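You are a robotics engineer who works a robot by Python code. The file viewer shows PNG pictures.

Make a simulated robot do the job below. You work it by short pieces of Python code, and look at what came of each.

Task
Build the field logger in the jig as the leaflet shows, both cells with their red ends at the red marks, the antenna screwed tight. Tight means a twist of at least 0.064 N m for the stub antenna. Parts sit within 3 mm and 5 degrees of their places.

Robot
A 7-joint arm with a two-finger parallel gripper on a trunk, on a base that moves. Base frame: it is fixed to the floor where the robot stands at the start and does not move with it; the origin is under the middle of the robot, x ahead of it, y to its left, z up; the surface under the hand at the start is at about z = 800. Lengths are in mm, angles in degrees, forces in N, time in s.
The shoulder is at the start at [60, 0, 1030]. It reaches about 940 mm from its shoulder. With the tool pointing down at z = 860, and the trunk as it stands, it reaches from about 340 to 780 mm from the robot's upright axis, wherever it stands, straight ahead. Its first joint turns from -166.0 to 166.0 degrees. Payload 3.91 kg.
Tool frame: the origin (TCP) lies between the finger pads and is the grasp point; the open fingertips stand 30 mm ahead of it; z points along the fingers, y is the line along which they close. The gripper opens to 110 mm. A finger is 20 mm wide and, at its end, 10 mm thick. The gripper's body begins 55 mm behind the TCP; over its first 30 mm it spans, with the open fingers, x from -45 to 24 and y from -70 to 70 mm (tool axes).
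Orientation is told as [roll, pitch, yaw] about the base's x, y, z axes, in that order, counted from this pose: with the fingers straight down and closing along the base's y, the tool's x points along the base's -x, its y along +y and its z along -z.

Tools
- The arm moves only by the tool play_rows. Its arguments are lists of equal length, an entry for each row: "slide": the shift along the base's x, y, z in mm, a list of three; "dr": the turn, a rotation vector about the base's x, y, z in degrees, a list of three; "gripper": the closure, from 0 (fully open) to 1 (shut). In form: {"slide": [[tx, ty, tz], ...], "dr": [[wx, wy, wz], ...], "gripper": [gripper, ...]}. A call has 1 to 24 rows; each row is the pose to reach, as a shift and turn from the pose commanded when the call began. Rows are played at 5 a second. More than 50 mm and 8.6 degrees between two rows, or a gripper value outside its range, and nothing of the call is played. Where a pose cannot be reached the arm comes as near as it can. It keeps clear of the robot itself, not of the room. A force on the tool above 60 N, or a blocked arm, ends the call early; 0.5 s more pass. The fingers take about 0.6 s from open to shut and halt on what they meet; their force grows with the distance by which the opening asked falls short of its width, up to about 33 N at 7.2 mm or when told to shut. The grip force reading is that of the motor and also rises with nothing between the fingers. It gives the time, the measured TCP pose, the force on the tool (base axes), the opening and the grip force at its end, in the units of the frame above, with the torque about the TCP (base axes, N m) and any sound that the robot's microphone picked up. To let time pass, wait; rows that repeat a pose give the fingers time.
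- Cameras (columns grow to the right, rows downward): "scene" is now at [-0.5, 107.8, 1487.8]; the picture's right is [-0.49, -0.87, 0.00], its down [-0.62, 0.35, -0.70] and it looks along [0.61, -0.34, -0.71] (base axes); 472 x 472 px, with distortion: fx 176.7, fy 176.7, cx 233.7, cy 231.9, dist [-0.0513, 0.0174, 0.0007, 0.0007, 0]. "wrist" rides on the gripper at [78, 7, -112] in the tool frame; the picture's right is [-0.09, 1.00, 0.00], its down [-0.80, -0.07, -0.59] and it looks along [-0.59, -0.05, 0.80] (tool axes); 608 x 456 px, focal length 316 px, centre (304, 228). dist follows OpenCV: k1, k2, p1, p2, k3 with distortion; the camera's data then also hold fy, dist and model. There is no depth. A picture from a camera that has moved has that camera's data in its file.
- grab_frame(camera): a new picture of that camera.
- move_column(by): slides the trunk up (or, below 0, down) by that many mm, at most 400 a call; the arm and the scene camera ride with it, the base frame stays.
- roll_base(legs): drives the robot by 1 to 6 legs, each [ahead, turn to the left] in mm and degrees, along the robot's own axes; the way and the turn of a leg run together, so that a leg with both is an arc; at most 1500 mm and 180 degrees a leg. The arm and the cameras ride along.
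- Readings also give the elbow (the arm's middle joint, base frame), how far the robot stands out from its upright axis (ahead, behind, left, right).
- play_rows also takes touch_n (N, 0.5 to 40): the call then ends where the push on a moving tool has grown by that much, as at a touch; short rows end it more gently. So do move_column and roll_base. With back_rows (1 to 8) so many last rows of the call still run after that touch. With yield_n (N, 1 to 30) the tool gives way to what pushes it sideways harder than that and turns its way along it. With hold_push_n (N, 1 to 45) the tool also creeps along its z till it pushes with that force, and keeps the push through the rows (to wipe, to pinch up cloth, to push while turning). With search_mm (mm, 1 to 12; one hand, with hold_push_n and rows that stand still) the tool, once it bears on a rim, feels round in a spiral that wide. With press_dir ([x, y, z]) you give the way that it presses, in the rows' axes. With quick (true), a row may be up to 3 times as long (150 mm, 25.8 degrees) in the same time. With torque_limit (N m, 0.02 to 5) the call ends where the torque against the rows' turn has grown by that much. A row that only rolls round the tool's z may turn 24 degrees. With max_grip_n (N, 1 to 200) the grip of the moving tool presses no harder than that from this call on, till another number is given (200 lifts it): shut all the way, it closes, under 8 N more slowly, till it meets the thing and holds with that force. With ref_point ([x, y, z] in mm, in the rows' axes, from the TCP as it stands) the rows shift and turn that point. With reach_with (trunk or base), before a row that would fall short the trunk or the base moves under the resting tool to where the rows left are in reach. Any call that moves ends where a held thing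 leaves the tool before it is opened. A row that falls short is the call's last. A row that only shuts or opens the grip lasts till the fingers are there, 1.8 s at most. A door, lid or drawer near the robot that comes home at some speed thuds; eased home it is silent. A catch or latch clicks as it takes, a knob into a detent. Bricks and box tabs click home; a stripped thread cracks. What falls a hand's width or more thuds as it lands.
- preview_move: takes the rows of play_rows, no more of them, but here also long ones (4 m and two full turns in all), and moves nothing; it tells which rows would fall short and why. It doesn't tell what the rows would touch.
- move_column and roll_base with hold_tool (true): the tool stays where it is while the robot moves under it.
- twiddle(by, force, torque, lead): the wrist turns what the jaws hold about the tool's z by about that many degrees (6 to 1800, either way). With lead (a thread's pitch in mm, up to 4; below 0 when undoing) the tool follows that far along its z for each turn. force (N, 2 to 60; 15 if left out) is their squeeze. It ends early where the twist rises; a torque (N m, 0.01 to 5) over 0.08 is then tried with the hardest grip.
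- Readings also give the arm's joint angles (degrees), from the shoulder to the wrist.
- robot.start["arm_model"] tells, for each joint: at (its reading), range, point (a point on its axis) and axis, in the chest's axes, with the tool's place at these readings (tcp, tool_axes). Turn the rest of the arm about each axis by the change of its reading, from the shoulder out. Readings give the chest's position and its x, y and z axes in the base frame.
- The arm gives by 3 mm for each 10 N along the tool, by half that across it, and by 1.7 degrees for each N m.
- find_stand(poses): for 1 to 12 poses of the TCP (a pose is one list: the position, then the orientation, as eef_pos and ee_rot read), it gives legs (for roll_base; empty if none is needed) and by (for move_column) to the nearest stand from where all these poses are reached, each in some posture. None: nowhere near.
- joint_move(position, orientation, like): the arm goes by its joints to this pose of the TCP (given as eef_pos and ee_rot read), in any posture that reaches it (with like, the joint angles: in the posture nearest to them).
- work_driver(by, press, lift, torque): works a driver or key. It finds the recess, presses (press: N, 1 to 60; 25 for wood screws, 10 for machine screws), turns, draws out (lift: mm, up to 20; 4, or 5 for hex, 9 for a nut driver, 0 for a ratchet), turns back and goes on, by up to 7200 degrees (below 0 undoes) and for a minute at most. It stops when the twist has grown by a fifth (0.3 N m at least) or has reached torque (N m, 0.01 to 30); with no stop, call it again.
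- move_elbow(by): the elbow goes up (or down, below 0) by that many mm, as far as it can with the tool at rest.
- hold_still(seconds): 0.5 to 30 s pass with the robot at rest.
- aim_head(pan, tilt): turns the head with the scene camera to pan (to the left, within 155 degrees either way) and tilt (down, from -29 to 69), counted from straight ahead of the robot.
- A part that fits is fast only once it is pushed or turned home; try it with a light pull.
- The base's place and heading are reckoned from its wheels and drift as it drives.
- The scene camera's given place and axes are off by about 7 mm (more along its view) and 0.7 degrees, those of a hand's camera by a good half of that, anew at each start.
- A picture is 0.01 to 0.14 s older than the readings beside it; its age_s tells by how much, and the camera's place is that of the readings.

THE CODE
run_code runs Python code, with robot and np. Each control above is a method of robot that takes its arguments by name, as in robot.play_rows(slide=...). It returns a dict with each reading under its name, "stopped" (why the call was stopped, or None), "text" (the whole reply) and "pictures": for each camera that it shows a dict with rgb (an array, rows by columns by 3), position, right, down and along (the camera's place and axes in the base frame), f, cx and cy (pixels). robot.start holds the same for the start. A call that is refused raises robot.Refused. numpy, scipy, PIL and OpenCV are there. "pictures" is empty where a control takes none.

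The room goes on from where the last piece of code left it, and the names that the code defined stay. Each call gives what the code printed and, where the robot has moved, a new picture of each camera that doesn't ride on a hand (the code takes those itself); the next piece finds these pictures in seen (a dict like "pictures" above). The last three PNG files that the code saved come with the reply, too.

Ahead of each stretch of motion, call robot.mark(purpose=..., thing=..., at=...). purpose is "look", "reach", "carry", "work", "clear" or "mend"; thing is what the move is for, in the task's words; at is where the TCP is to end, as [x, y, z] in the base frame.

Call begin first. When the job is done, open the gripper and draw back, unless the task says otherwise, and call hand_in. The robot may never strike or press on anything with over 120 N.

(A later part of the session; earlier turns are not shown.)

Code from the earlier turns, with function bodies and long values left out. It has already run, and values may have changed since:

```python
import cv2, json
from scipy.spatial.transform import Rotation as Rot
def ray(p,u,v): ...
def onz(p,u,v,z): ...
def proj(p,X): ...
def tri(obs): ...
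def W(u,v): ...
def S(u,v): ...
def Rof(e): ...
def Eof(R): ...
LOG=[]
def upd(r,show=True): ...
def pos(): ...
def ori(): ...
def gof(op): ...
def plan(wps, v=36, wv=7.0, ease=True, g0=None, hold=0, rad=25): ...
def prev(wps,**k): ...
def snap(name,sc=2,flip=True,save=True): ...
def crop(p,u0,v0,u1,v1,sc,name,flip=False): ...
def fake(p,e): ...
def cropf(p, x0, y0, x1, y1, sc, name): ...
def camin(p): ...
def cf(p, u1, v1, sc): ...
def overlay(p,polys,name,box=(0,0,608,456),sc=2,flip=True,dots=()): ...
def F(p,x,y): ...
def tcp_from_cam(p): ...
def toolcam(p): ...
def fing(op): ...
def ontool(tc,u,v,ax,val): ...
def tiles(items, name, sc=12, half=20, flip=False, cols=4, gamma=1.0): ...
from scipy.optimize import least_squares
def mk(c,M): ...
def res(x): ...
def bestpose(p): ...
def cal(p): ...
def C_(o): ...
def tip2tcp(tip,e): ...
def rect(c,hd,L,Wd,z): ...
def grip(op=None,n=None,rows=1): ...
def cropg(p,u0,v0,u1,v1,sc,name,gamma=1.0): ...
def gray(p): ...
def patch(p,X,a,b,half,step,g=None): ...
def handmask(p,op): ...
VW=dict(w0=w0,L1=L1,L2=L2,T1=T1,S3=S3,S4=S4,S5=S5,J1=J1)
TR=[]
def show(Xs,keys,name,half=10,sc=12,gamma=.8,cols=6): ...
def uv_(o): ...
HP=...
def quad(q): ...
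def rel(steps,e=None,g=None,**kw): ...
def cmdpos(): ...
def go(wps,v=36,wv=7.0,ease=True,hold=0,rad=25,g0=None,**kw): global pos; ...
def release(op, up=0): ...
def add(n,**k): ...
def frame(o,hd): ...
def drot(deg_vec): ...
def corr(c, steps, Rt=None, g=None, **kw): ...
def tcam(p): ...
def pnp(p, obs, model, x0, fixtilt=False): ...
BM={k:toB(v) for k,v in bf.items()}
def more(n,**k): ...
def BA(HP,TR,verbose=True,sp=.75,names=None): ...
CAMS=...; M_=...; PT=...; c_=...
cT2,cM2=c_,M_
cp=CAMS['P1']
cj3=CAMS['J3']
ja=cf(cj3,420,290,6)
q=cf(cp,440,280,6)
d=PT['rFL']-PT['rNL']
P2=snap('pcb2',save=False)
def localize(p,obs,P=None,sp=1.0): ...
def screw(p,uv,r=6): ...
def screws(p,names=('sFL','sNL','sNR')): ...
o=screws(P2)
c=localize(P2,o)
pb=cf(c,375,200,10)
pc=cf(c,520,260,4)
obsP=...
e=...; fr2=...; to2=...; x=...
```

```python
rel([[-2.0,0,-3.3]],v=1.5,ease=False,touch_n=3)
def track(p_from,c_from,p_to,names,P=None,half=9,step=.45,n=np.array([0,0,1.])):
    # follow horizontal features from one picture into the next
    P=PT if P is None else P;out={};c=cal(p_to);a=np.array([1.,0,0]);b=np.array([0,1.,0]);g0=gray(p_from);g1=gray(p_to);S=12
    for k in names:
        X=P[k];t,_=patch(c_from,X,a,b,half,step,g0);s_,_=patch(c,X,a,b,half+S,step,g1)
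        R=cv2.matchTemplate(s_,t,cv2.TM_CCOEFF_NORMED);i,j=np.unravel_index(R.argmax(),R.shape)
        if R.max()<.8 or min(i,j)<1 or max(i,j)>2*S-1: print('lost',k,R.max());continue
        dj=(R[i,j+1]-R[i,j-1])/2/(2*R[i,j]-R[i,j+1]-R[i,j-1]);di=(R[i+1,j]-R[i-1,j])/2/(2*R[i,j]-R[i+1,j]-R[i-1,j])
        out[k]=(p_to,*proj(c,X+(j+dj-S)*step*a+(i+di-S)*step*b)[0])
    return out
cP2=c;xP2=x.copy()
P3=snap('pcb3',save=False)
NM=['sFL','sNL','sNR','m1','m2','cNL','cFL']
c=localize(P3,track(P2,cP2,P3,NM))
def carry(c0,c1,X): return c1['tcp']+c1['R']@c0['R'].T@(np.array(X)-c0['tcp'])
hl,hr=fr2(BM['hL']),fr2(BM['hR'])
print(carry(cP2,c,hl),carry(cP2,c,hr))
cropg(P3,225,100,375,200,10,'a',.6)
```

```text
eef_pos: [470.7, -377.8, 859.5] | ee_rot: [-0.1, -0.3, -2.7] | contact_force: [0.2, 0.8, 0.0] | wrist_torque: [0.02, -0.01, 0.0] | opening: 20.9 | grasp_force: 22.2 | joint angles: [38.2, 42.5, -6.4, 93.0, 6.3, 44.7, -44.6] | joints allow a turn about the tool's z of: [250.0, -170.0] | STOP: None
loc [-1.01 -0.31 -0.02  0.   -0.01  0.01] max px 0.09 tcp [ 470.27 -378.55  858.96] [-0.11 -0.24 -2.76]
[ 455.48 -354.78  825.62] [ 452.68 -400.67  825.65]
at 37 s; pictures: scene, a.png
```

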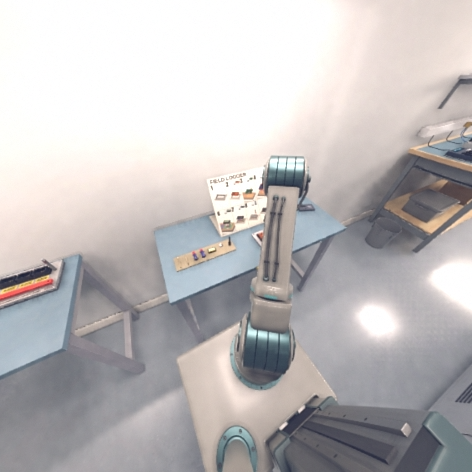

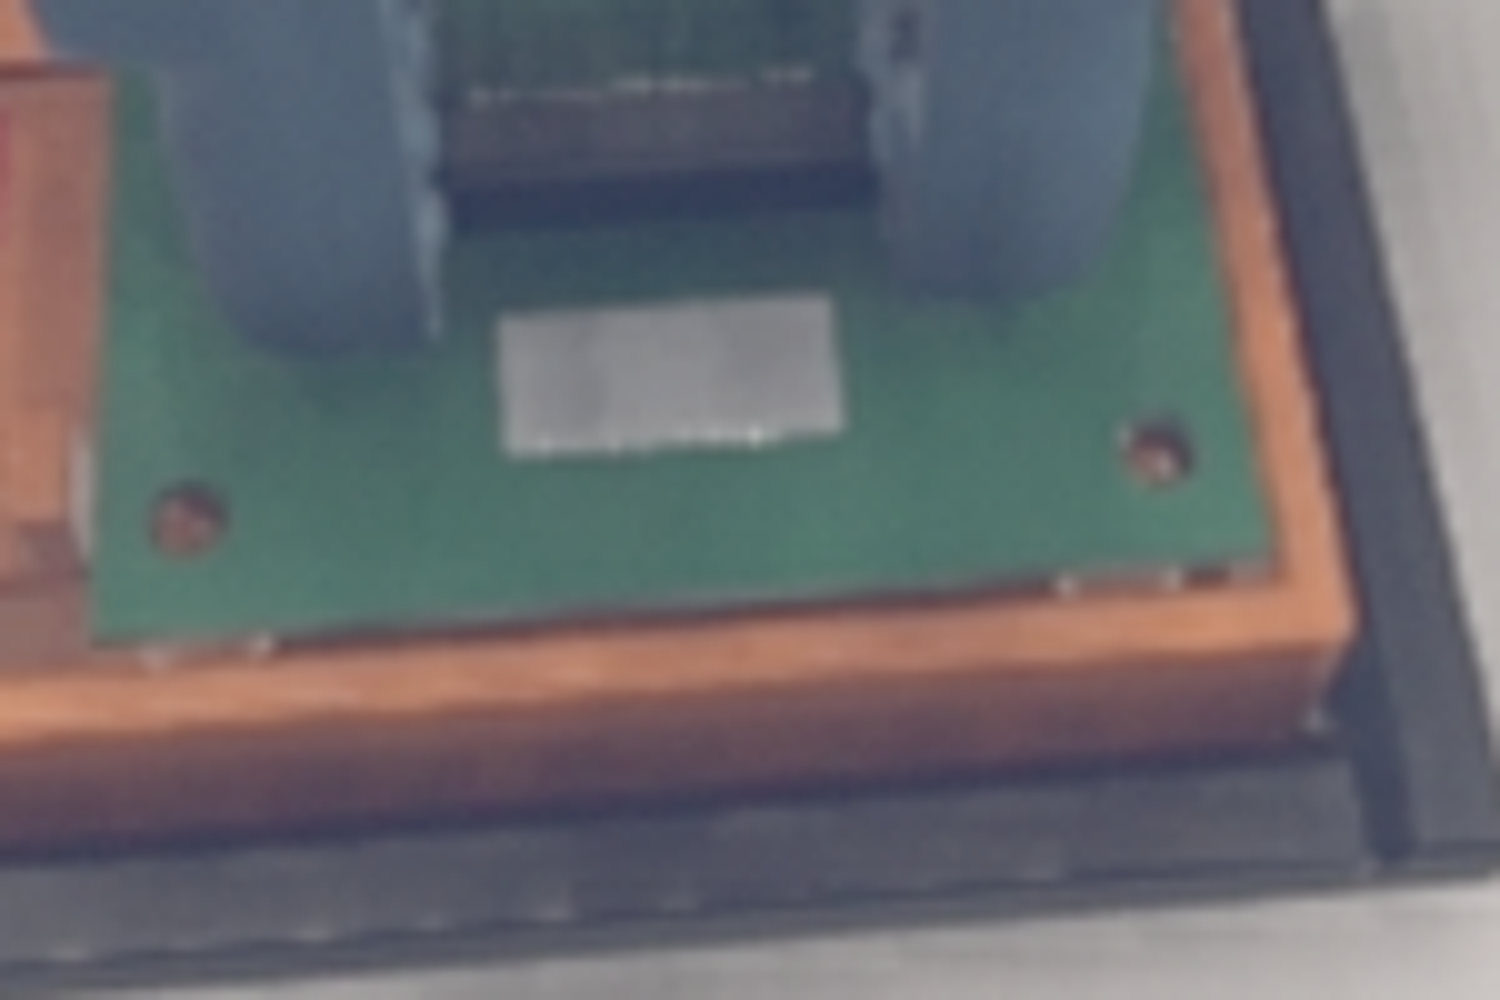

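```python
cP3=c
rel([[-.2,.5,-1.5],[-.2,.5,-9]],v=1.5,rad=.5,ease=False,touch_n=6)
P4=snap('pcb4',save=False)
c=localize(P4,track(P3,cP3,P4,NM))
cropg(P4,225,100,375,200,10,'a',.6)
```

```text
eef_pos: [468.9, -375.9, 853.1] | ee_rot: [-0.1, -0.3, -2.7] | contact_force: [0.1, -0.2, 0.3] | wrist_torque: [0.02, 0.01, -0.01] | opening: 20.9 | grasp_force: 22.4 | joint angles: [38.2, 42.8, -6.3, 93.4, 6.3, 44.0, -44.6] | joints allow a turn about the tool's z of: [260.0, -170.0] | stopped in row 7: the force on the tool changed by as much as was asked; the commanded pose now lies on the row's line, as far along as the tool got | STOP: stopped in row 7: the force on the tool changed by as much as was asked; the commanded pose now lies on the row's line, as far along as the tool got
loc [ 0.55 -0.5   1.21 -0.03 -0.02 -0.  ] max px 0.88 tcp [ 469.13 -377.74  854.38] [-0.09 -0.25 -2.74]
at 39 s; pictures: scene, a.png
```

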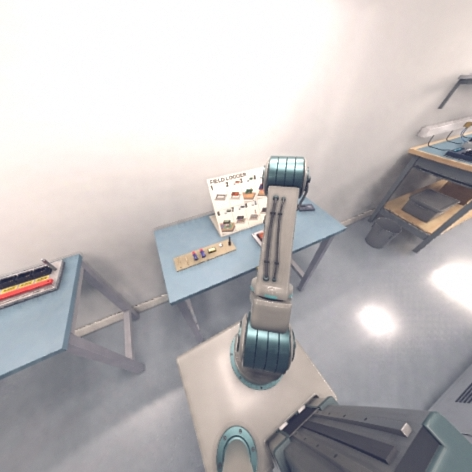

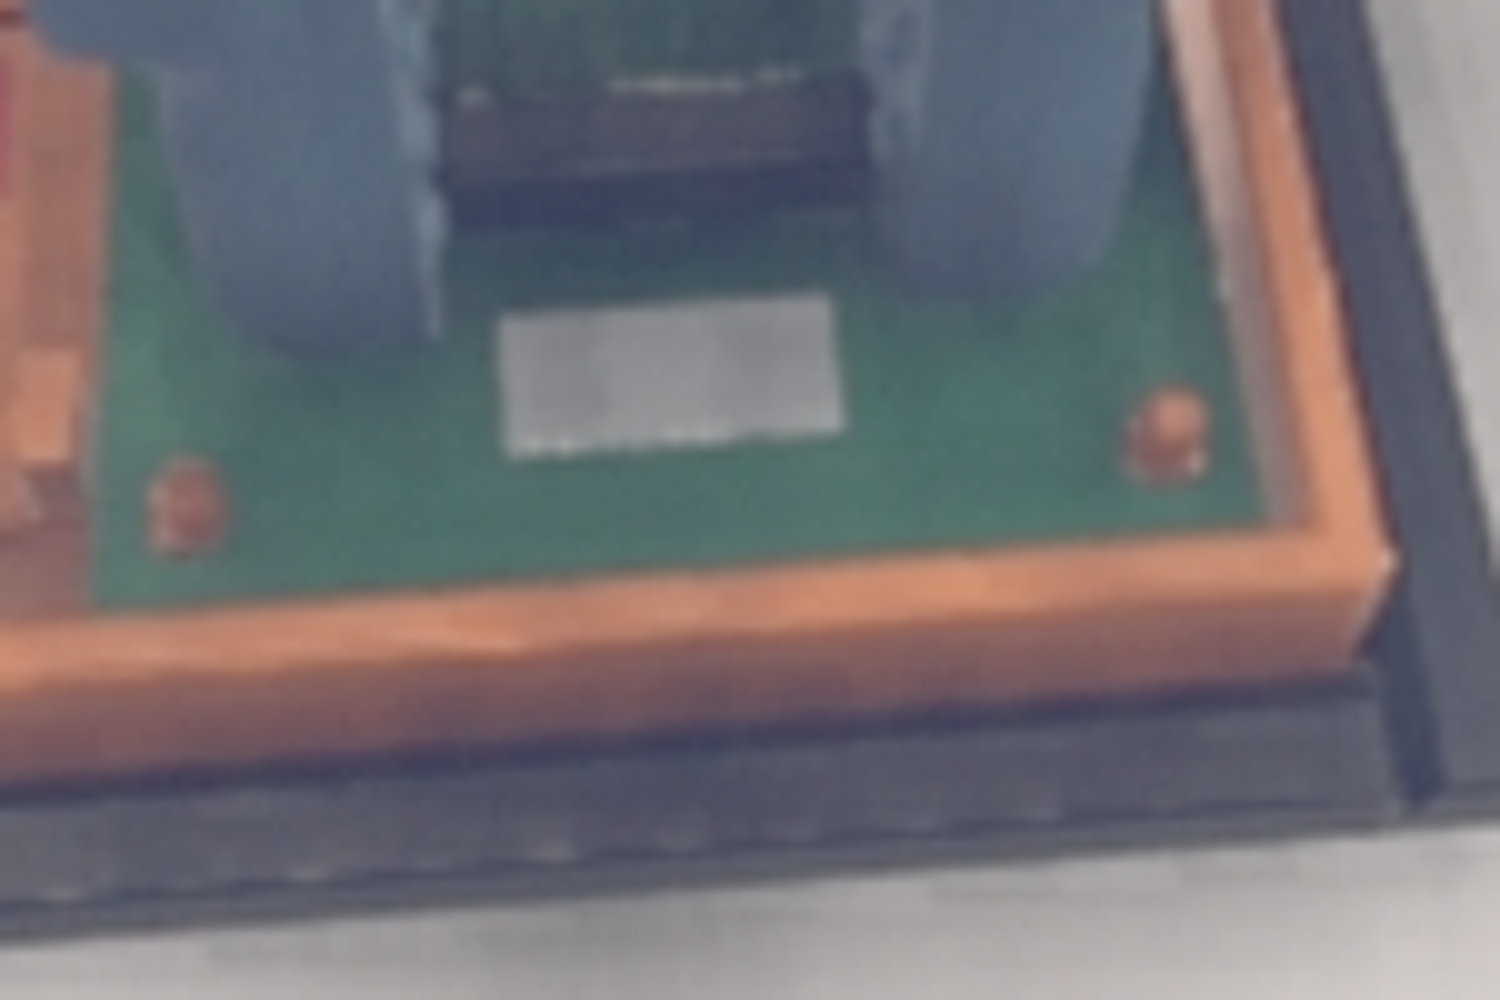

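```python
cP4=c
robot.mark(purpose='work',thing='press the circuit board home',at=(pos()-[0,0,1]).tolist())
rel([[0,0,-8]],v=1.6,ease=False,touch_n=15)
P5=snap('pcb5',save=False)
c=localize(P5,track(P4,cP4,P5,NM))
cropg(P5,215,80,475,280,5,'a',.6)
```

```text
eef_pos: [469.8, -377.5, 854.1] | ee_rot: [-0.1, -0.3, -2.7] | contact_force: [0.5, -0.5, 3.1] | wrist_torque: [-0.01, 0.04, -0.01] | opening: 20.9 | grasp_force: 21.4 | joint angles: [38.2, 42.9, -6.3, 93.0, 6.2, 44.2, -44.5] | joints allow a turn about the tool's z of: [260.0, -170.0] | stopped in row 5: the force on the tool changed by as much as was asked; the commanded pose now lies on the row's line, as far along as the tool got | STOP: stopped in row 5: the force on the tool changed by as much as was asked; the commanded pose now lies on the row's line, as far along as the tool got
loc [-0.22 -0.16 -0.19 -0.03  0.01 -0.01] max px 0.36 tcp [ 470.21 -378.35  854.22] [-0.1  -0.24 -2.73]
at 41 s; pictures: scene, a.png
```

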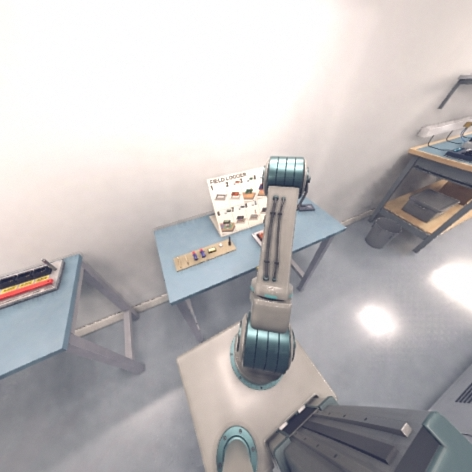

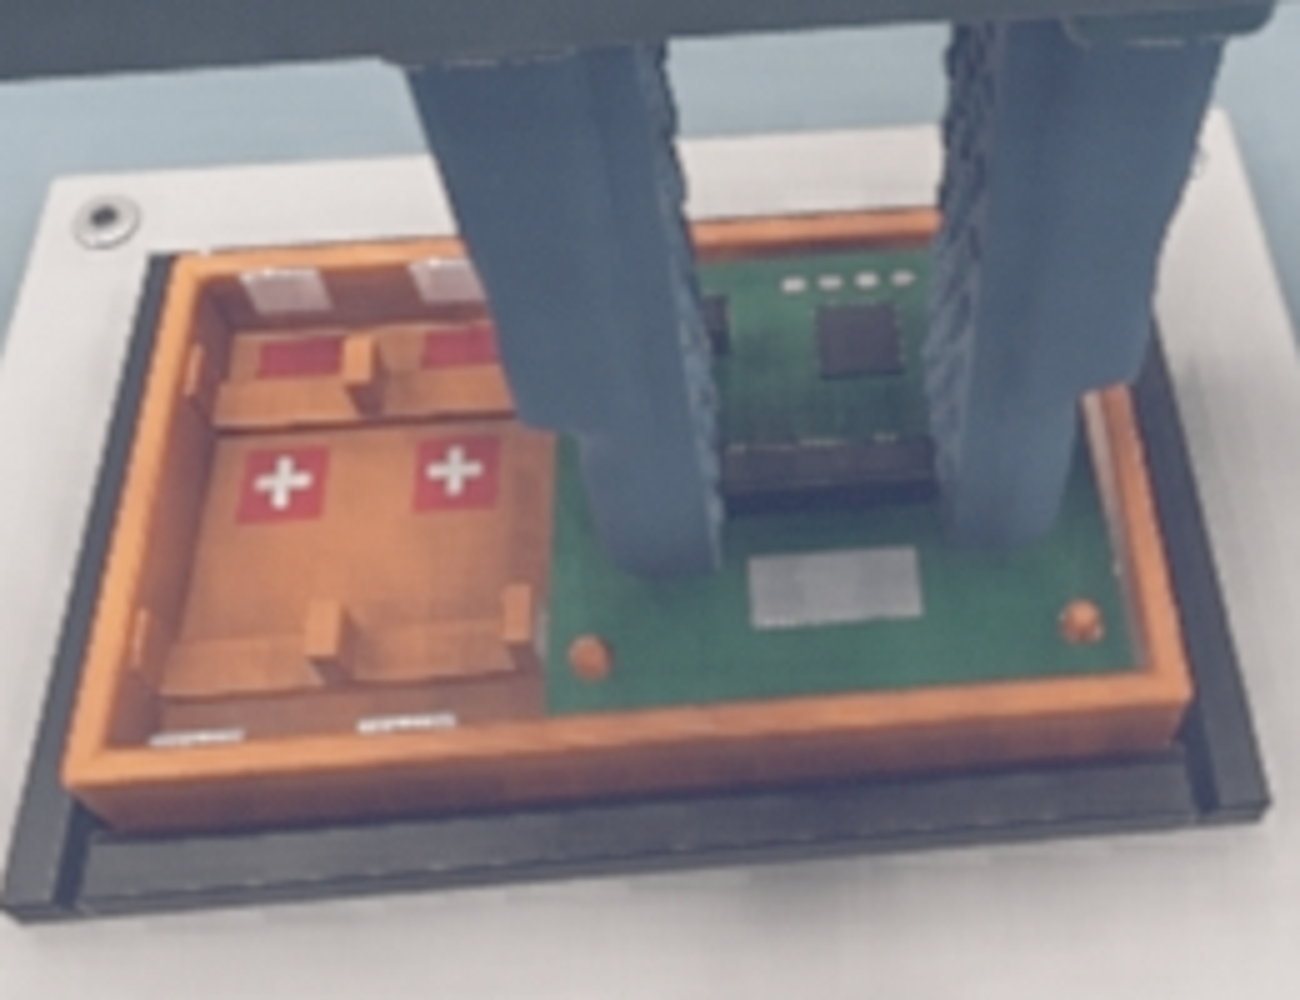

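```python
cP5=c;print(LOG[-1])
q=cf(c,475,280,5)
obsP=dict(d1=q(793,285),d2=q(830,282),d3=q(867,280),d4=q(903,278),chip=q(859,340),canNL=q(755,629),canFR=q(917,546))
print({k:uv_(v) for k,v in obsP.items()})
print([carry(cP2,c,fr2(BM[k])) for k in('hL','hR','d1','NL','FR')])
# cells: silhouettes in two views
cb=CAMS['B1'];ct=CAMS['T1'];bb=cf(cb,245,235,6);tc_=cf(ct,430,165,5)
def cylfit(sides,x0):
    # sides: silhouette points; x=(y at x=535, heading, z, r)
    def f(x):
        a=np.radians(x[1]);u=np.array([np.cos(a),np.sin(a),0]);o=np.array([535,x[0],x[2]]);r=[]
        for s in sides:
            d=ray(*s);n=np.cross(d,u);n/=np.linalg.norm(n);r.append(abs((o-s[0]['position'])@n)-x[3])
        return r
    s=least_squares(f,x0);return s.x,np.abs(s.fun).max()
print(cylfit([bb(70,230),bb(145,520),bb(196,200),bb(288,500),tc_(91,440),tc_(106,730),tc_(193,420),tc_(213,705)],[28,-3,810,7]))
print(cylfit([bb(412,210),bb(525,505),bb(540,170),bb(674,478),tc_(360,372),tc_(399,650),tc_(455,352),tc_(498,625)],[-8,-3,810,7]))
for n,o in dict(c1near_top=[bb(222,522),tc_(160,722)],c2near_top=[bb(612,488),tc_(450,635)],c1ring=[bb(145,186),tc_(140,418)],c2ring=[bb(495,163),tc_(408,348)],c2far=[bb(465,76),tc_(400,268)]).items(): print(n,tri(o))
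print(onz(*bb(222,545),810),onz(*bb(608,512),810))
```

```text
time_s: 40.6
eef_pos: [469.8, -377.5, 854.1]
ee_rot: [-0.1, -0.3, -2.7]
contact_force: [0.5, -0.5, 3.1]
wrist_torque: [-0.01, 0.04, -0.01]
opening: 20.9
grasp_force: 21.4
joint angles: [38.2, 42.9, -6.3, 93.0, 6.2, 44.2, -44.5]
elbow: [282.5, -178.0, 1284.5]
joints allow a turn about the tool's z of: [260.0, -170.0]
trunk travel left (down, up): [-475.0, 135.0]
robot x, y, heading: [3.5, 0.2, 0.1]
stands out: [529.0, 250.0, 258.0, 437.0]
chest position: [-0.4, 0.0, 1029.7]
chest axes: [[1.0, 0.0, 0.0001], [0.0, 1.0, -0.0001], [-0.0001, 0.0001, 1.0]]
head pan, tilt: [-29.1, 45.3]
stopped in row 5: the force on the tool changed by as much as was asked; the commanded pose now lies on the row's line, as far along as the tool got
{'d1': (315.9, 222.5), 'd2': (308.5, 223.1), 'd3': (301.1, 223.5), 'd4': (293.9, 223.9), 'chip': (302.7, 211.5), 'canNL': (323.5, 153.7), 'canFR': (291.1, 170.3)}
[array([ 455.41, -354.58,  820.89]), array([ 452.63, -400.48,  820.91]), array([ 495.42, -378.  ,  821.26]), array([ 450.38, -349.73,  820.89]), array([ 497.75, -407.89,  820.87])]
(array([ 28.31,  -3.2 , 813.97,   6.82]), np.float64(0.2166396073974841))
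(array([ -9.88,  -3.55, 813.82,   6.81]), np.float64(0.27808420333470973))
c1near_top (array([515.05,  29.42, 815.36]), [array([-0.5, -0.7]), array([0.4, 0.7])])
c2near_top (array([512.9 ,  -8.7 , 816.44]), [array([-0.3, -0.4]), array([0.2, 0.4])])
c1ring (array([551.49,  26.72, 818.33]), [array([-0.2, -0.4]), array([0.2, 0.3])])
c2ring (array([549.22, -11.45, 818.24]), [array([-0.2, -0.2]), array([0.1, 0.2])])
c2far (array([560.66, -12.8 , 818.22]), [array([-0.1, -0.2]), array([0.1, 0.2])])
[515.15  28.29 810.  ] [513.06 -10.97 810.  ]
at 41 s; pictures: none, as the robot has not moved
```

```python
robot.mark(purpose='clear',thing='circuit board',at=[470,-378,890])
release(28,.8)
eC=[0,0,-93.4]
robot.mark(purpose='reach',thing='first cell',at=[537,-10,848])
p0=pos()
go([(p0+[0,0,35],None,gof(28)),([490,-280,915],[0,0,-28],gof(40)),([528,-90,912],[0,0,-80],gof(60)),([537,-10,878],eC,gof(66))],rad=25)
C1=snap('cell1');cropg(C1,200,40,420,270,6,'a',.8)
```

```text
eef_pos: [470.8, -375.8, 853.1] | ee_rot: [0.0, -0.2, -2.7] | contact_force: [-0.1, 0.0, 1.7] | wrist_torque: [0.03, -0.02, -0.01] | opening: 27.7 | grasp_force: 0.0 | joint angles: [38.1, 42.9, -6.3, 93.1, 6.2, 44.2, -44.5] | joints allow a turn about the tool's z of: [260.0, -170.0] | STOP: None
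eef_pos: [536.4, -11.7, 877.7] | ee_rot: [0.0, 0.0, -93.5] | contact_force: [0.7, -0.8, 0.1] | wrist_torque: [-0.02, 0.01, 0.0] | opening: 65.9 | grasp_force: 0.0 | joint angles: [-18.3, 33.7, -25.1, 110.6, 21.5, 40.2, 73.9] | joints allow a turn about the tool's z of: [130.0, -320.0] | STOP: None
at 46 s; pictures: scene, cell1.png, a.png
```

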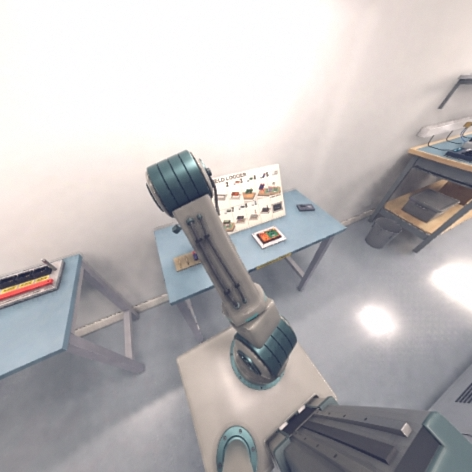

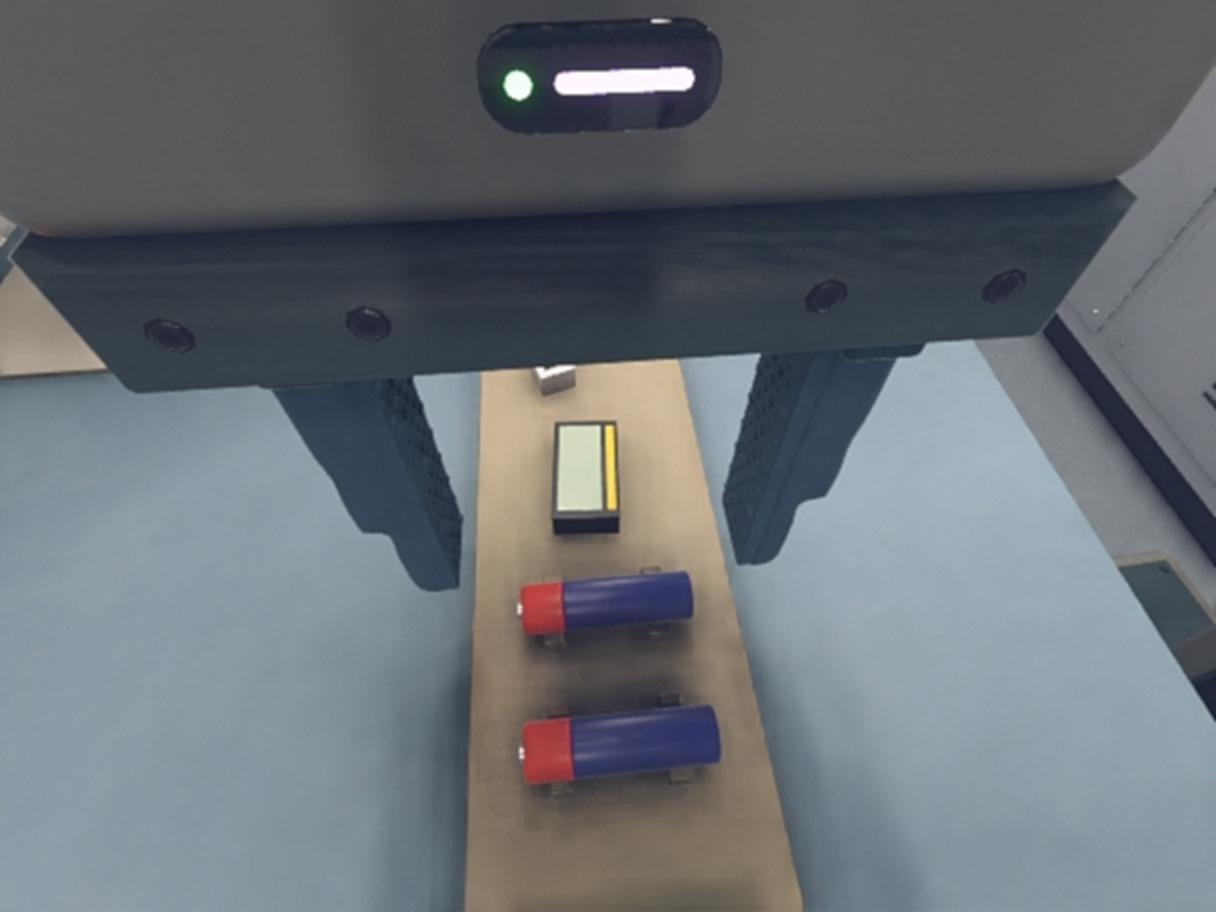

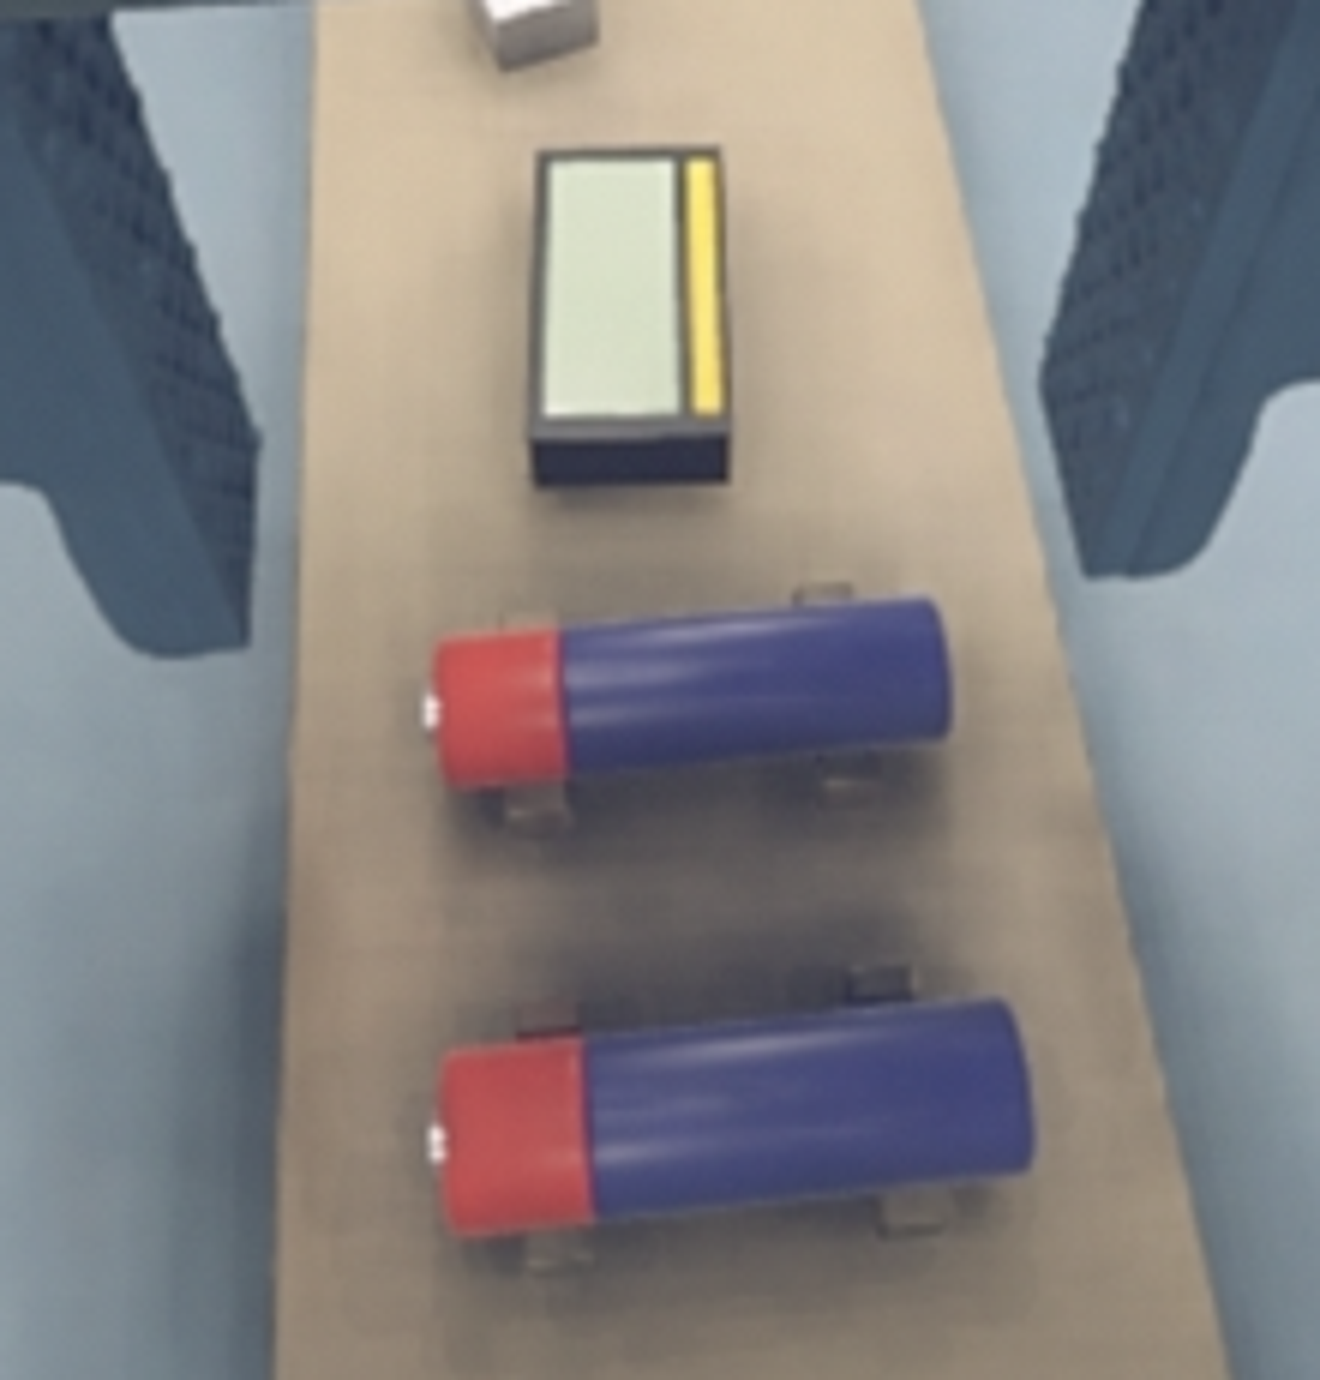

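```python
VW['C1']=C1;q=cf(C1,420,270,6)
more('dFL',C1=q(543,417));more('dFR',C1=q(550,162));more('dyL',C1=q(723,414));more('dyR',C1=q(713,160))
c_,M_,CAMS,PT=BA(HP,TR[::2],names='dFL dFR dyL dyR seL seF seR seN sFL sNL sNR m1 m2'.split())
cT2,cM2=c_,M_
cc=CAMS['C1'];q=cf(cc,420,270,6);bb=cf(CAMS['B1'],245,235,6);tc_=cf(CAMS['T1'],430,165,5)
s1=[bb(70,230),bb(145,520),bb(196,200),bb(288,500),tc_(91,440),tc_(106,730),tc_(193,420),tc_(213,705),q(460,1046),q(990,999),q(470,1236),q(1010,1172)]
s2=[bb(412,210),bb(525,505),bb(540,170),bb(674,478),tc_(360,372),tc_(399,650),tc_(455,352),tc_(498,625),q(450,637),q(920,597),q(460,791),q(930,739)]
f1=cylfit(s1,[28,-3,812,7]);f2=cylfit(s2,[-8,-3,812,7]);print(f1,f2)
for f,a,b,n in((f2,(436,705),(952,680),(426,712)),(f1,(441,1130),(1035,1105),(430,1145))):
    z=f[0][2];print(onz(*q(*a),z+6),onz(*q(*b),z+6),onz(*q(*n),z+2))
print(cc['tcp'],Eof(cc['R']))
```

```text
mount [  75.87    4.38 -107.85] [ 0.1  -0.08  0.27  9.29] cost 26.720497477494572 433 finger 0.6517665616303249
B1 [ 0.2  -0.93 -0.01  0.    0.   -0.07] rms 0.12
C1 [ 0.37  0.49 -0.29  0.01 -0.01  0.01] rms 0.13
J1 [ 0.11  1.21 -0.33  0.   -0.    0.  ] rms 0.13
J3 [0.2  0.79 0.53 0.   0.02 0.07] rms 0.18
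L1 [-0.37  0.16  0.09 -0.    0.03  0.04] rms 0.05
L2 [-0.27 -0.22 -0.27  0.01  0.02 -0.02] rms 0.09
P1 [-0.02 -0.31 -0.8  -0.01 -0.01 -0.05] rms 0.15
S3 [ 0.48 -0.29  0.35 -0.03 -0.    0.05] rms 0.22
S4 [ 0.07 -0.26  0.01  0.    0.01 -0.  ] rms 0.16
S5 [-0.55  0.53 -0.33  0.01 -0.   -0.03] rms 0.12
T1 [-0.15 -0.81  0.25 -0.08  0.    0.03] rms 0.13
w0 [-0.08 -0.19  0.83 -0.03 -0.02  0.03] rms 0.16
sFL [ 524.93 -296.84  810.87]
sNL [ 433.   -291.25  810.56]
sNR [ 425.18 -423.52  810.3 ]
dFL [546.34 -42.82 814.3 ]
dFR [541.87 -76.99 814.49]
dyL [527.39 -40.21 814.49]
dyR [522.82 -74.53 814.55]
seL [ 545.87 -100.72  814.61]
seF [ 550.29 -116.44  814.52]
seR [ 536.6  -120.42  814.21]
seN [ 532.51 -104.56  813.91]
m1 [ 484.12 -321.46  812.59]
m2 [ 482.99 -339.59  812.48]
(array([ 28.04,  -3.33, 814.47,   6.86]), np.float64(0.5752208863922981)) (array([-10.02,  -3.3 , 814.25,   6.84]), np.float64(0.41740859810850406))
[559.35  -9.79 820.25] [511.73  -4.85 820.25] [560.64 -11.01 816.25]
[561.61  26.66 820.47] [513.72  32.23 820.47] [562.96  26.77 816.47]
[537.57 -11.96 877.69] [  0.05   0.07 -93.63]
at 46 s; pictures: none, as the robot has not moved
```

```python
tg=np.array([535.6,-10.05,850.1])
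corr(cc,[tg+[0,0,12],tg],[0,0,-93.3],gof(57),v=7,rad=3,touch_n=4)
C2=snap('cell2',save=False)
DN=['dFL','dFR','dyL','dyR']
c=localize(C2,track(C1,cc,C2,DN))
def cellpoly(ctr,hd,L=48,r=7):
    a=np.radians(hd);u=np.array([np.cos(a),np.sin(a),0]);v=np.array([-u[1],u[0],0]);t=np.linspace(0,2*np.pi,33)
    return [np.array(ctr)+s*u*L/2+r*(np.cos(t)[:,None]*v+np.sin(t)[:,None]*[0,0,1]) for s in(-1,1)]
overlay(c,cellpoly([535.55,-10.05,814.3],-3.3),'a',box=(215,120,405,260),sc=7)
```

```text
eef_pos: [534.0, -10.2, 849.9] | ee_rot: [0.1, 0.1, -93.1] | contact_force: [-0.4, 0.0, -0.9] | wrist_torque: [-0.02, -0.02, -0.02] | opening: 57.7 | grasp_force: 0.1 | joint angles: [-17.1, 36.4, -23.2, 111.4, 23.2, 36.7, 72.2] | joints allow a turn about the tool's z of: [130.0, -320.0] | STOP: None
lost dFR 0.63841075
lost dyR 0.55582196
loc [1.07 0.1  0.26 0.   0.   0.02] max px 0.27 tcp [535.92 -10.35 850.13] [  0.12   0.05 -93.16]
at 47 s; pictures: scene, a.png
```

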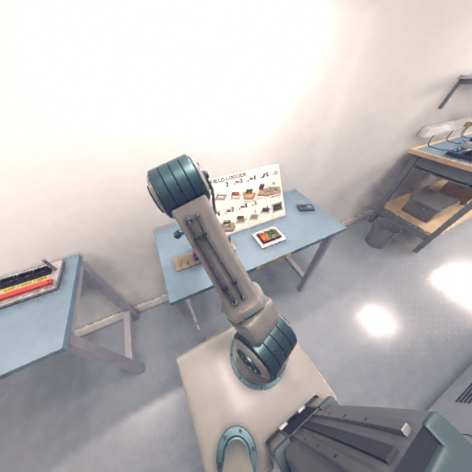

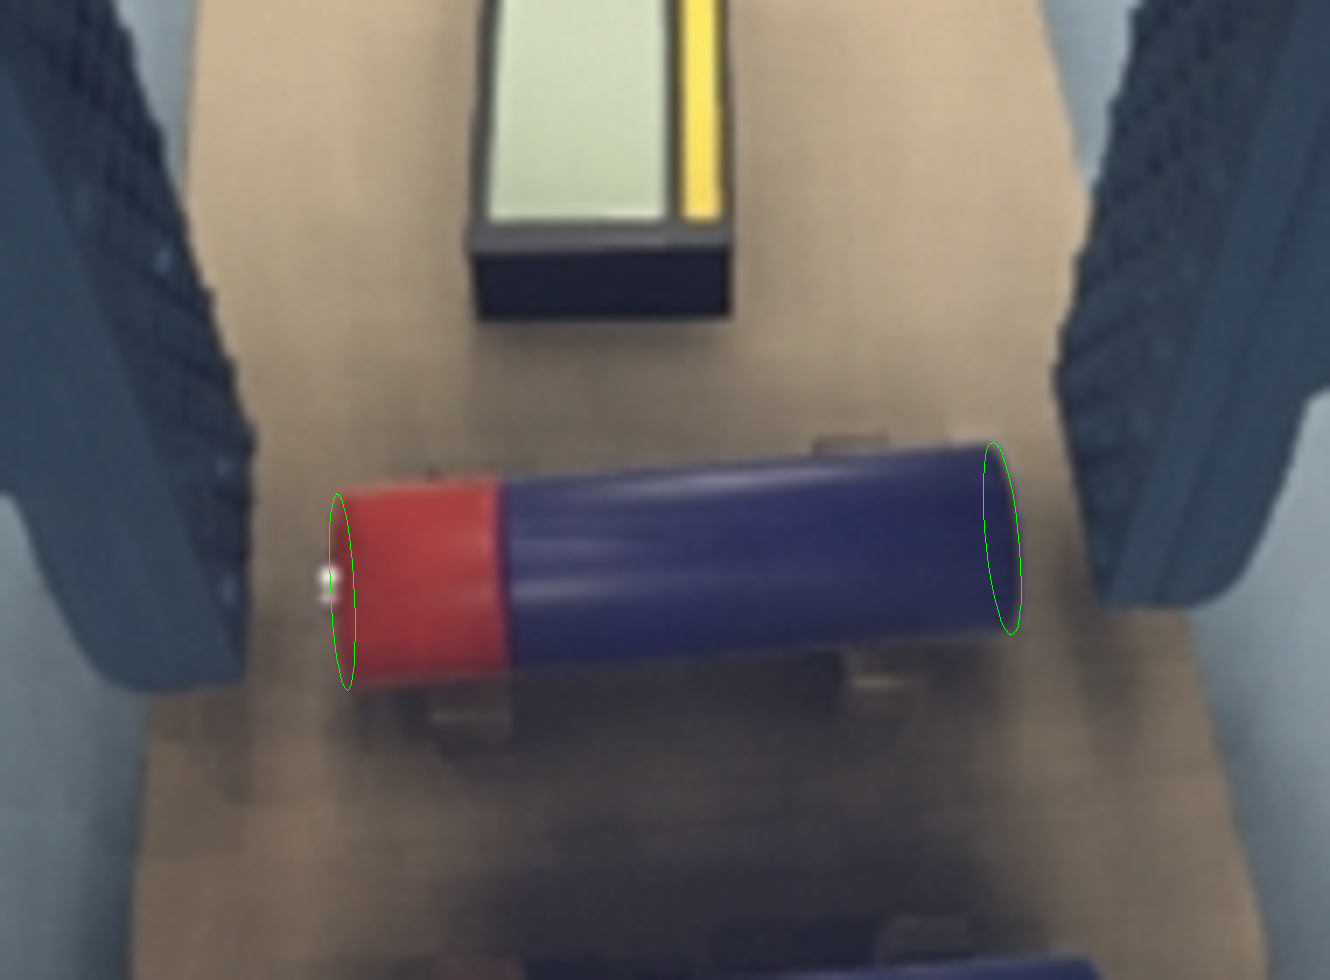

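```python
cC2=c
grip(n=28)
C3=snap('cell3',save=False)
overlay(cC2|{'rgb':C3['rgb']},cellpoly([535.55,-10.05,814.3],-3.3),'a',box=(215,120,405,260),sc=7)
```

```text
eef_pos: [534.0, -10.1, 849.8] | ee_rot: [0.1, 0.1, -93.1] | contact_force: [-0.7, -0.4, -0.9] | mean force: [-0.17, -0.16, 0.18] | wrist_torque: [-0.01, 0.02, 0.0] | opening: 48.1 | grasp_force: 25.6 | joint angles: [-17.1, 36.5, -23.2, 111.4, 23.2, 36.7, 72.2] | joints allow a turn about the tool's z of: [130.0, -320.0] | STOP: None
at 48 s; pictures: scene, a.png
```

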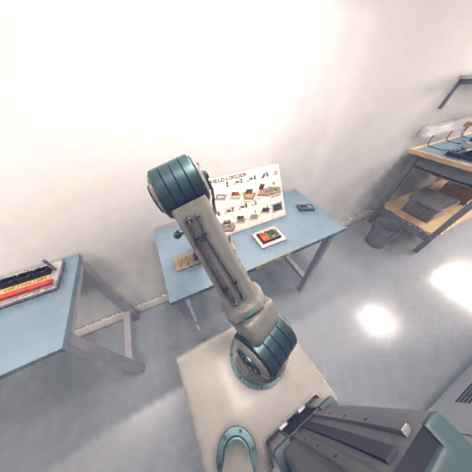

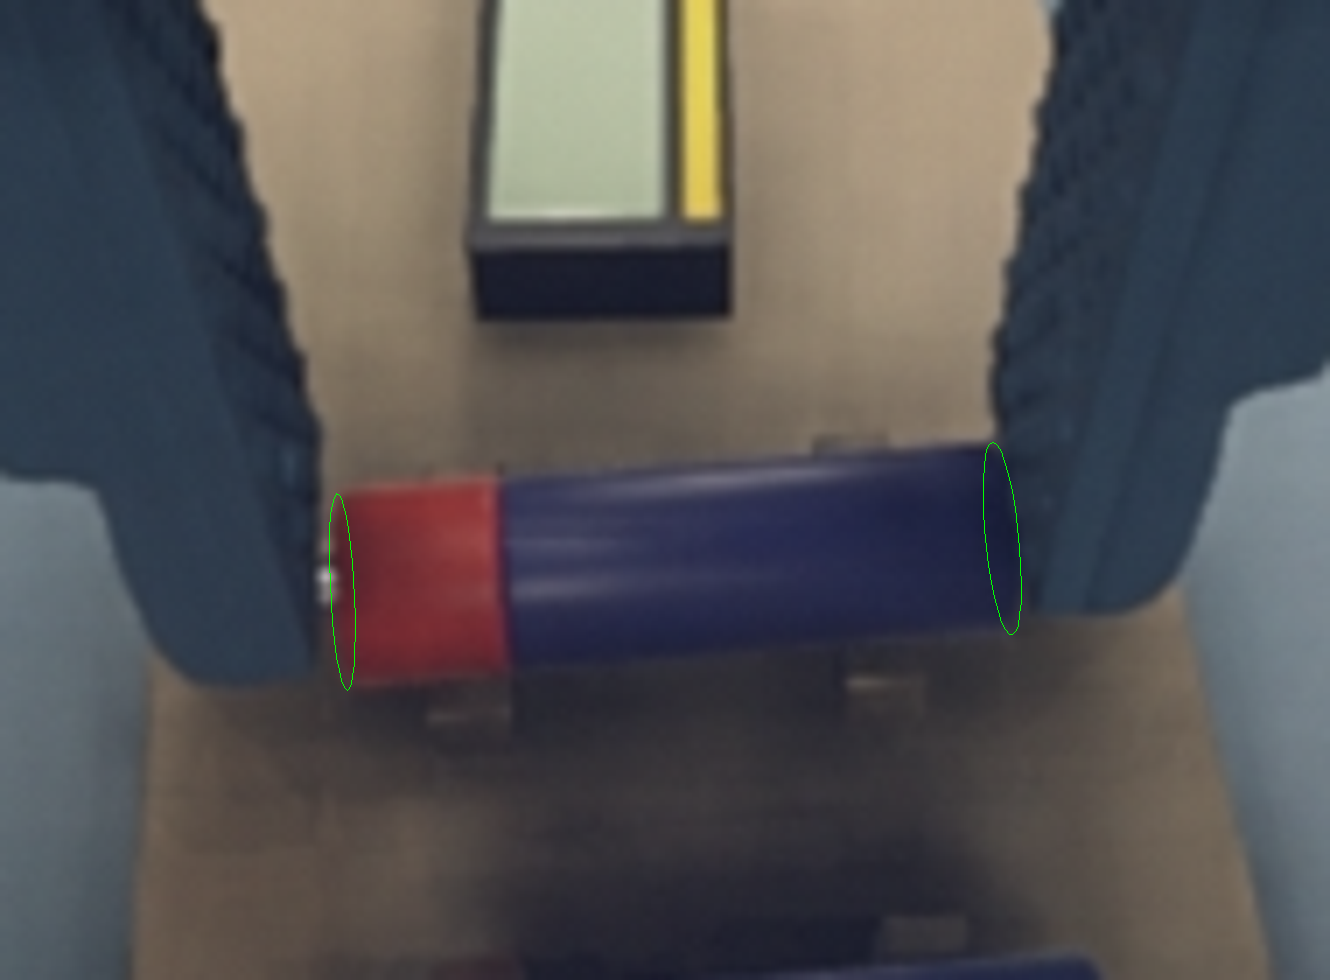

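```python
robot.mark(purpose='carry',thing='first cell into the inner slot, red end at the red mark',at=[476.6,-339.2,857])
p0=pos()
go([(p0+[0,0,35],None),([520,-100,912],None),([484,-290,905],None),([476.6,-339.2,876],[0,0,-93.5])],rad=25)
C4=snap('cell4');cropg(C4,200,60,420,280,6,'a',.7)
```

```text
eef_pos: [477.7, -337.2, 877.5] | ee_rot: [-0.3, -0.2, -93.6] | contact_force: [-0.1, -0.2, 0.0] | wrist_torque: [-0.01, -0.03, 0.01] | opening: 48.1 | grasp_force: 26.0 | joint angles: [20.4, 41.1, -25.9, 97.1, 22.7, 47.1, 37.2] | joints allow a turn about the tool's z of: [160.0, -270.0] | STOP: None
at 51 s; pictures: scene, cell4.png, a.png
```

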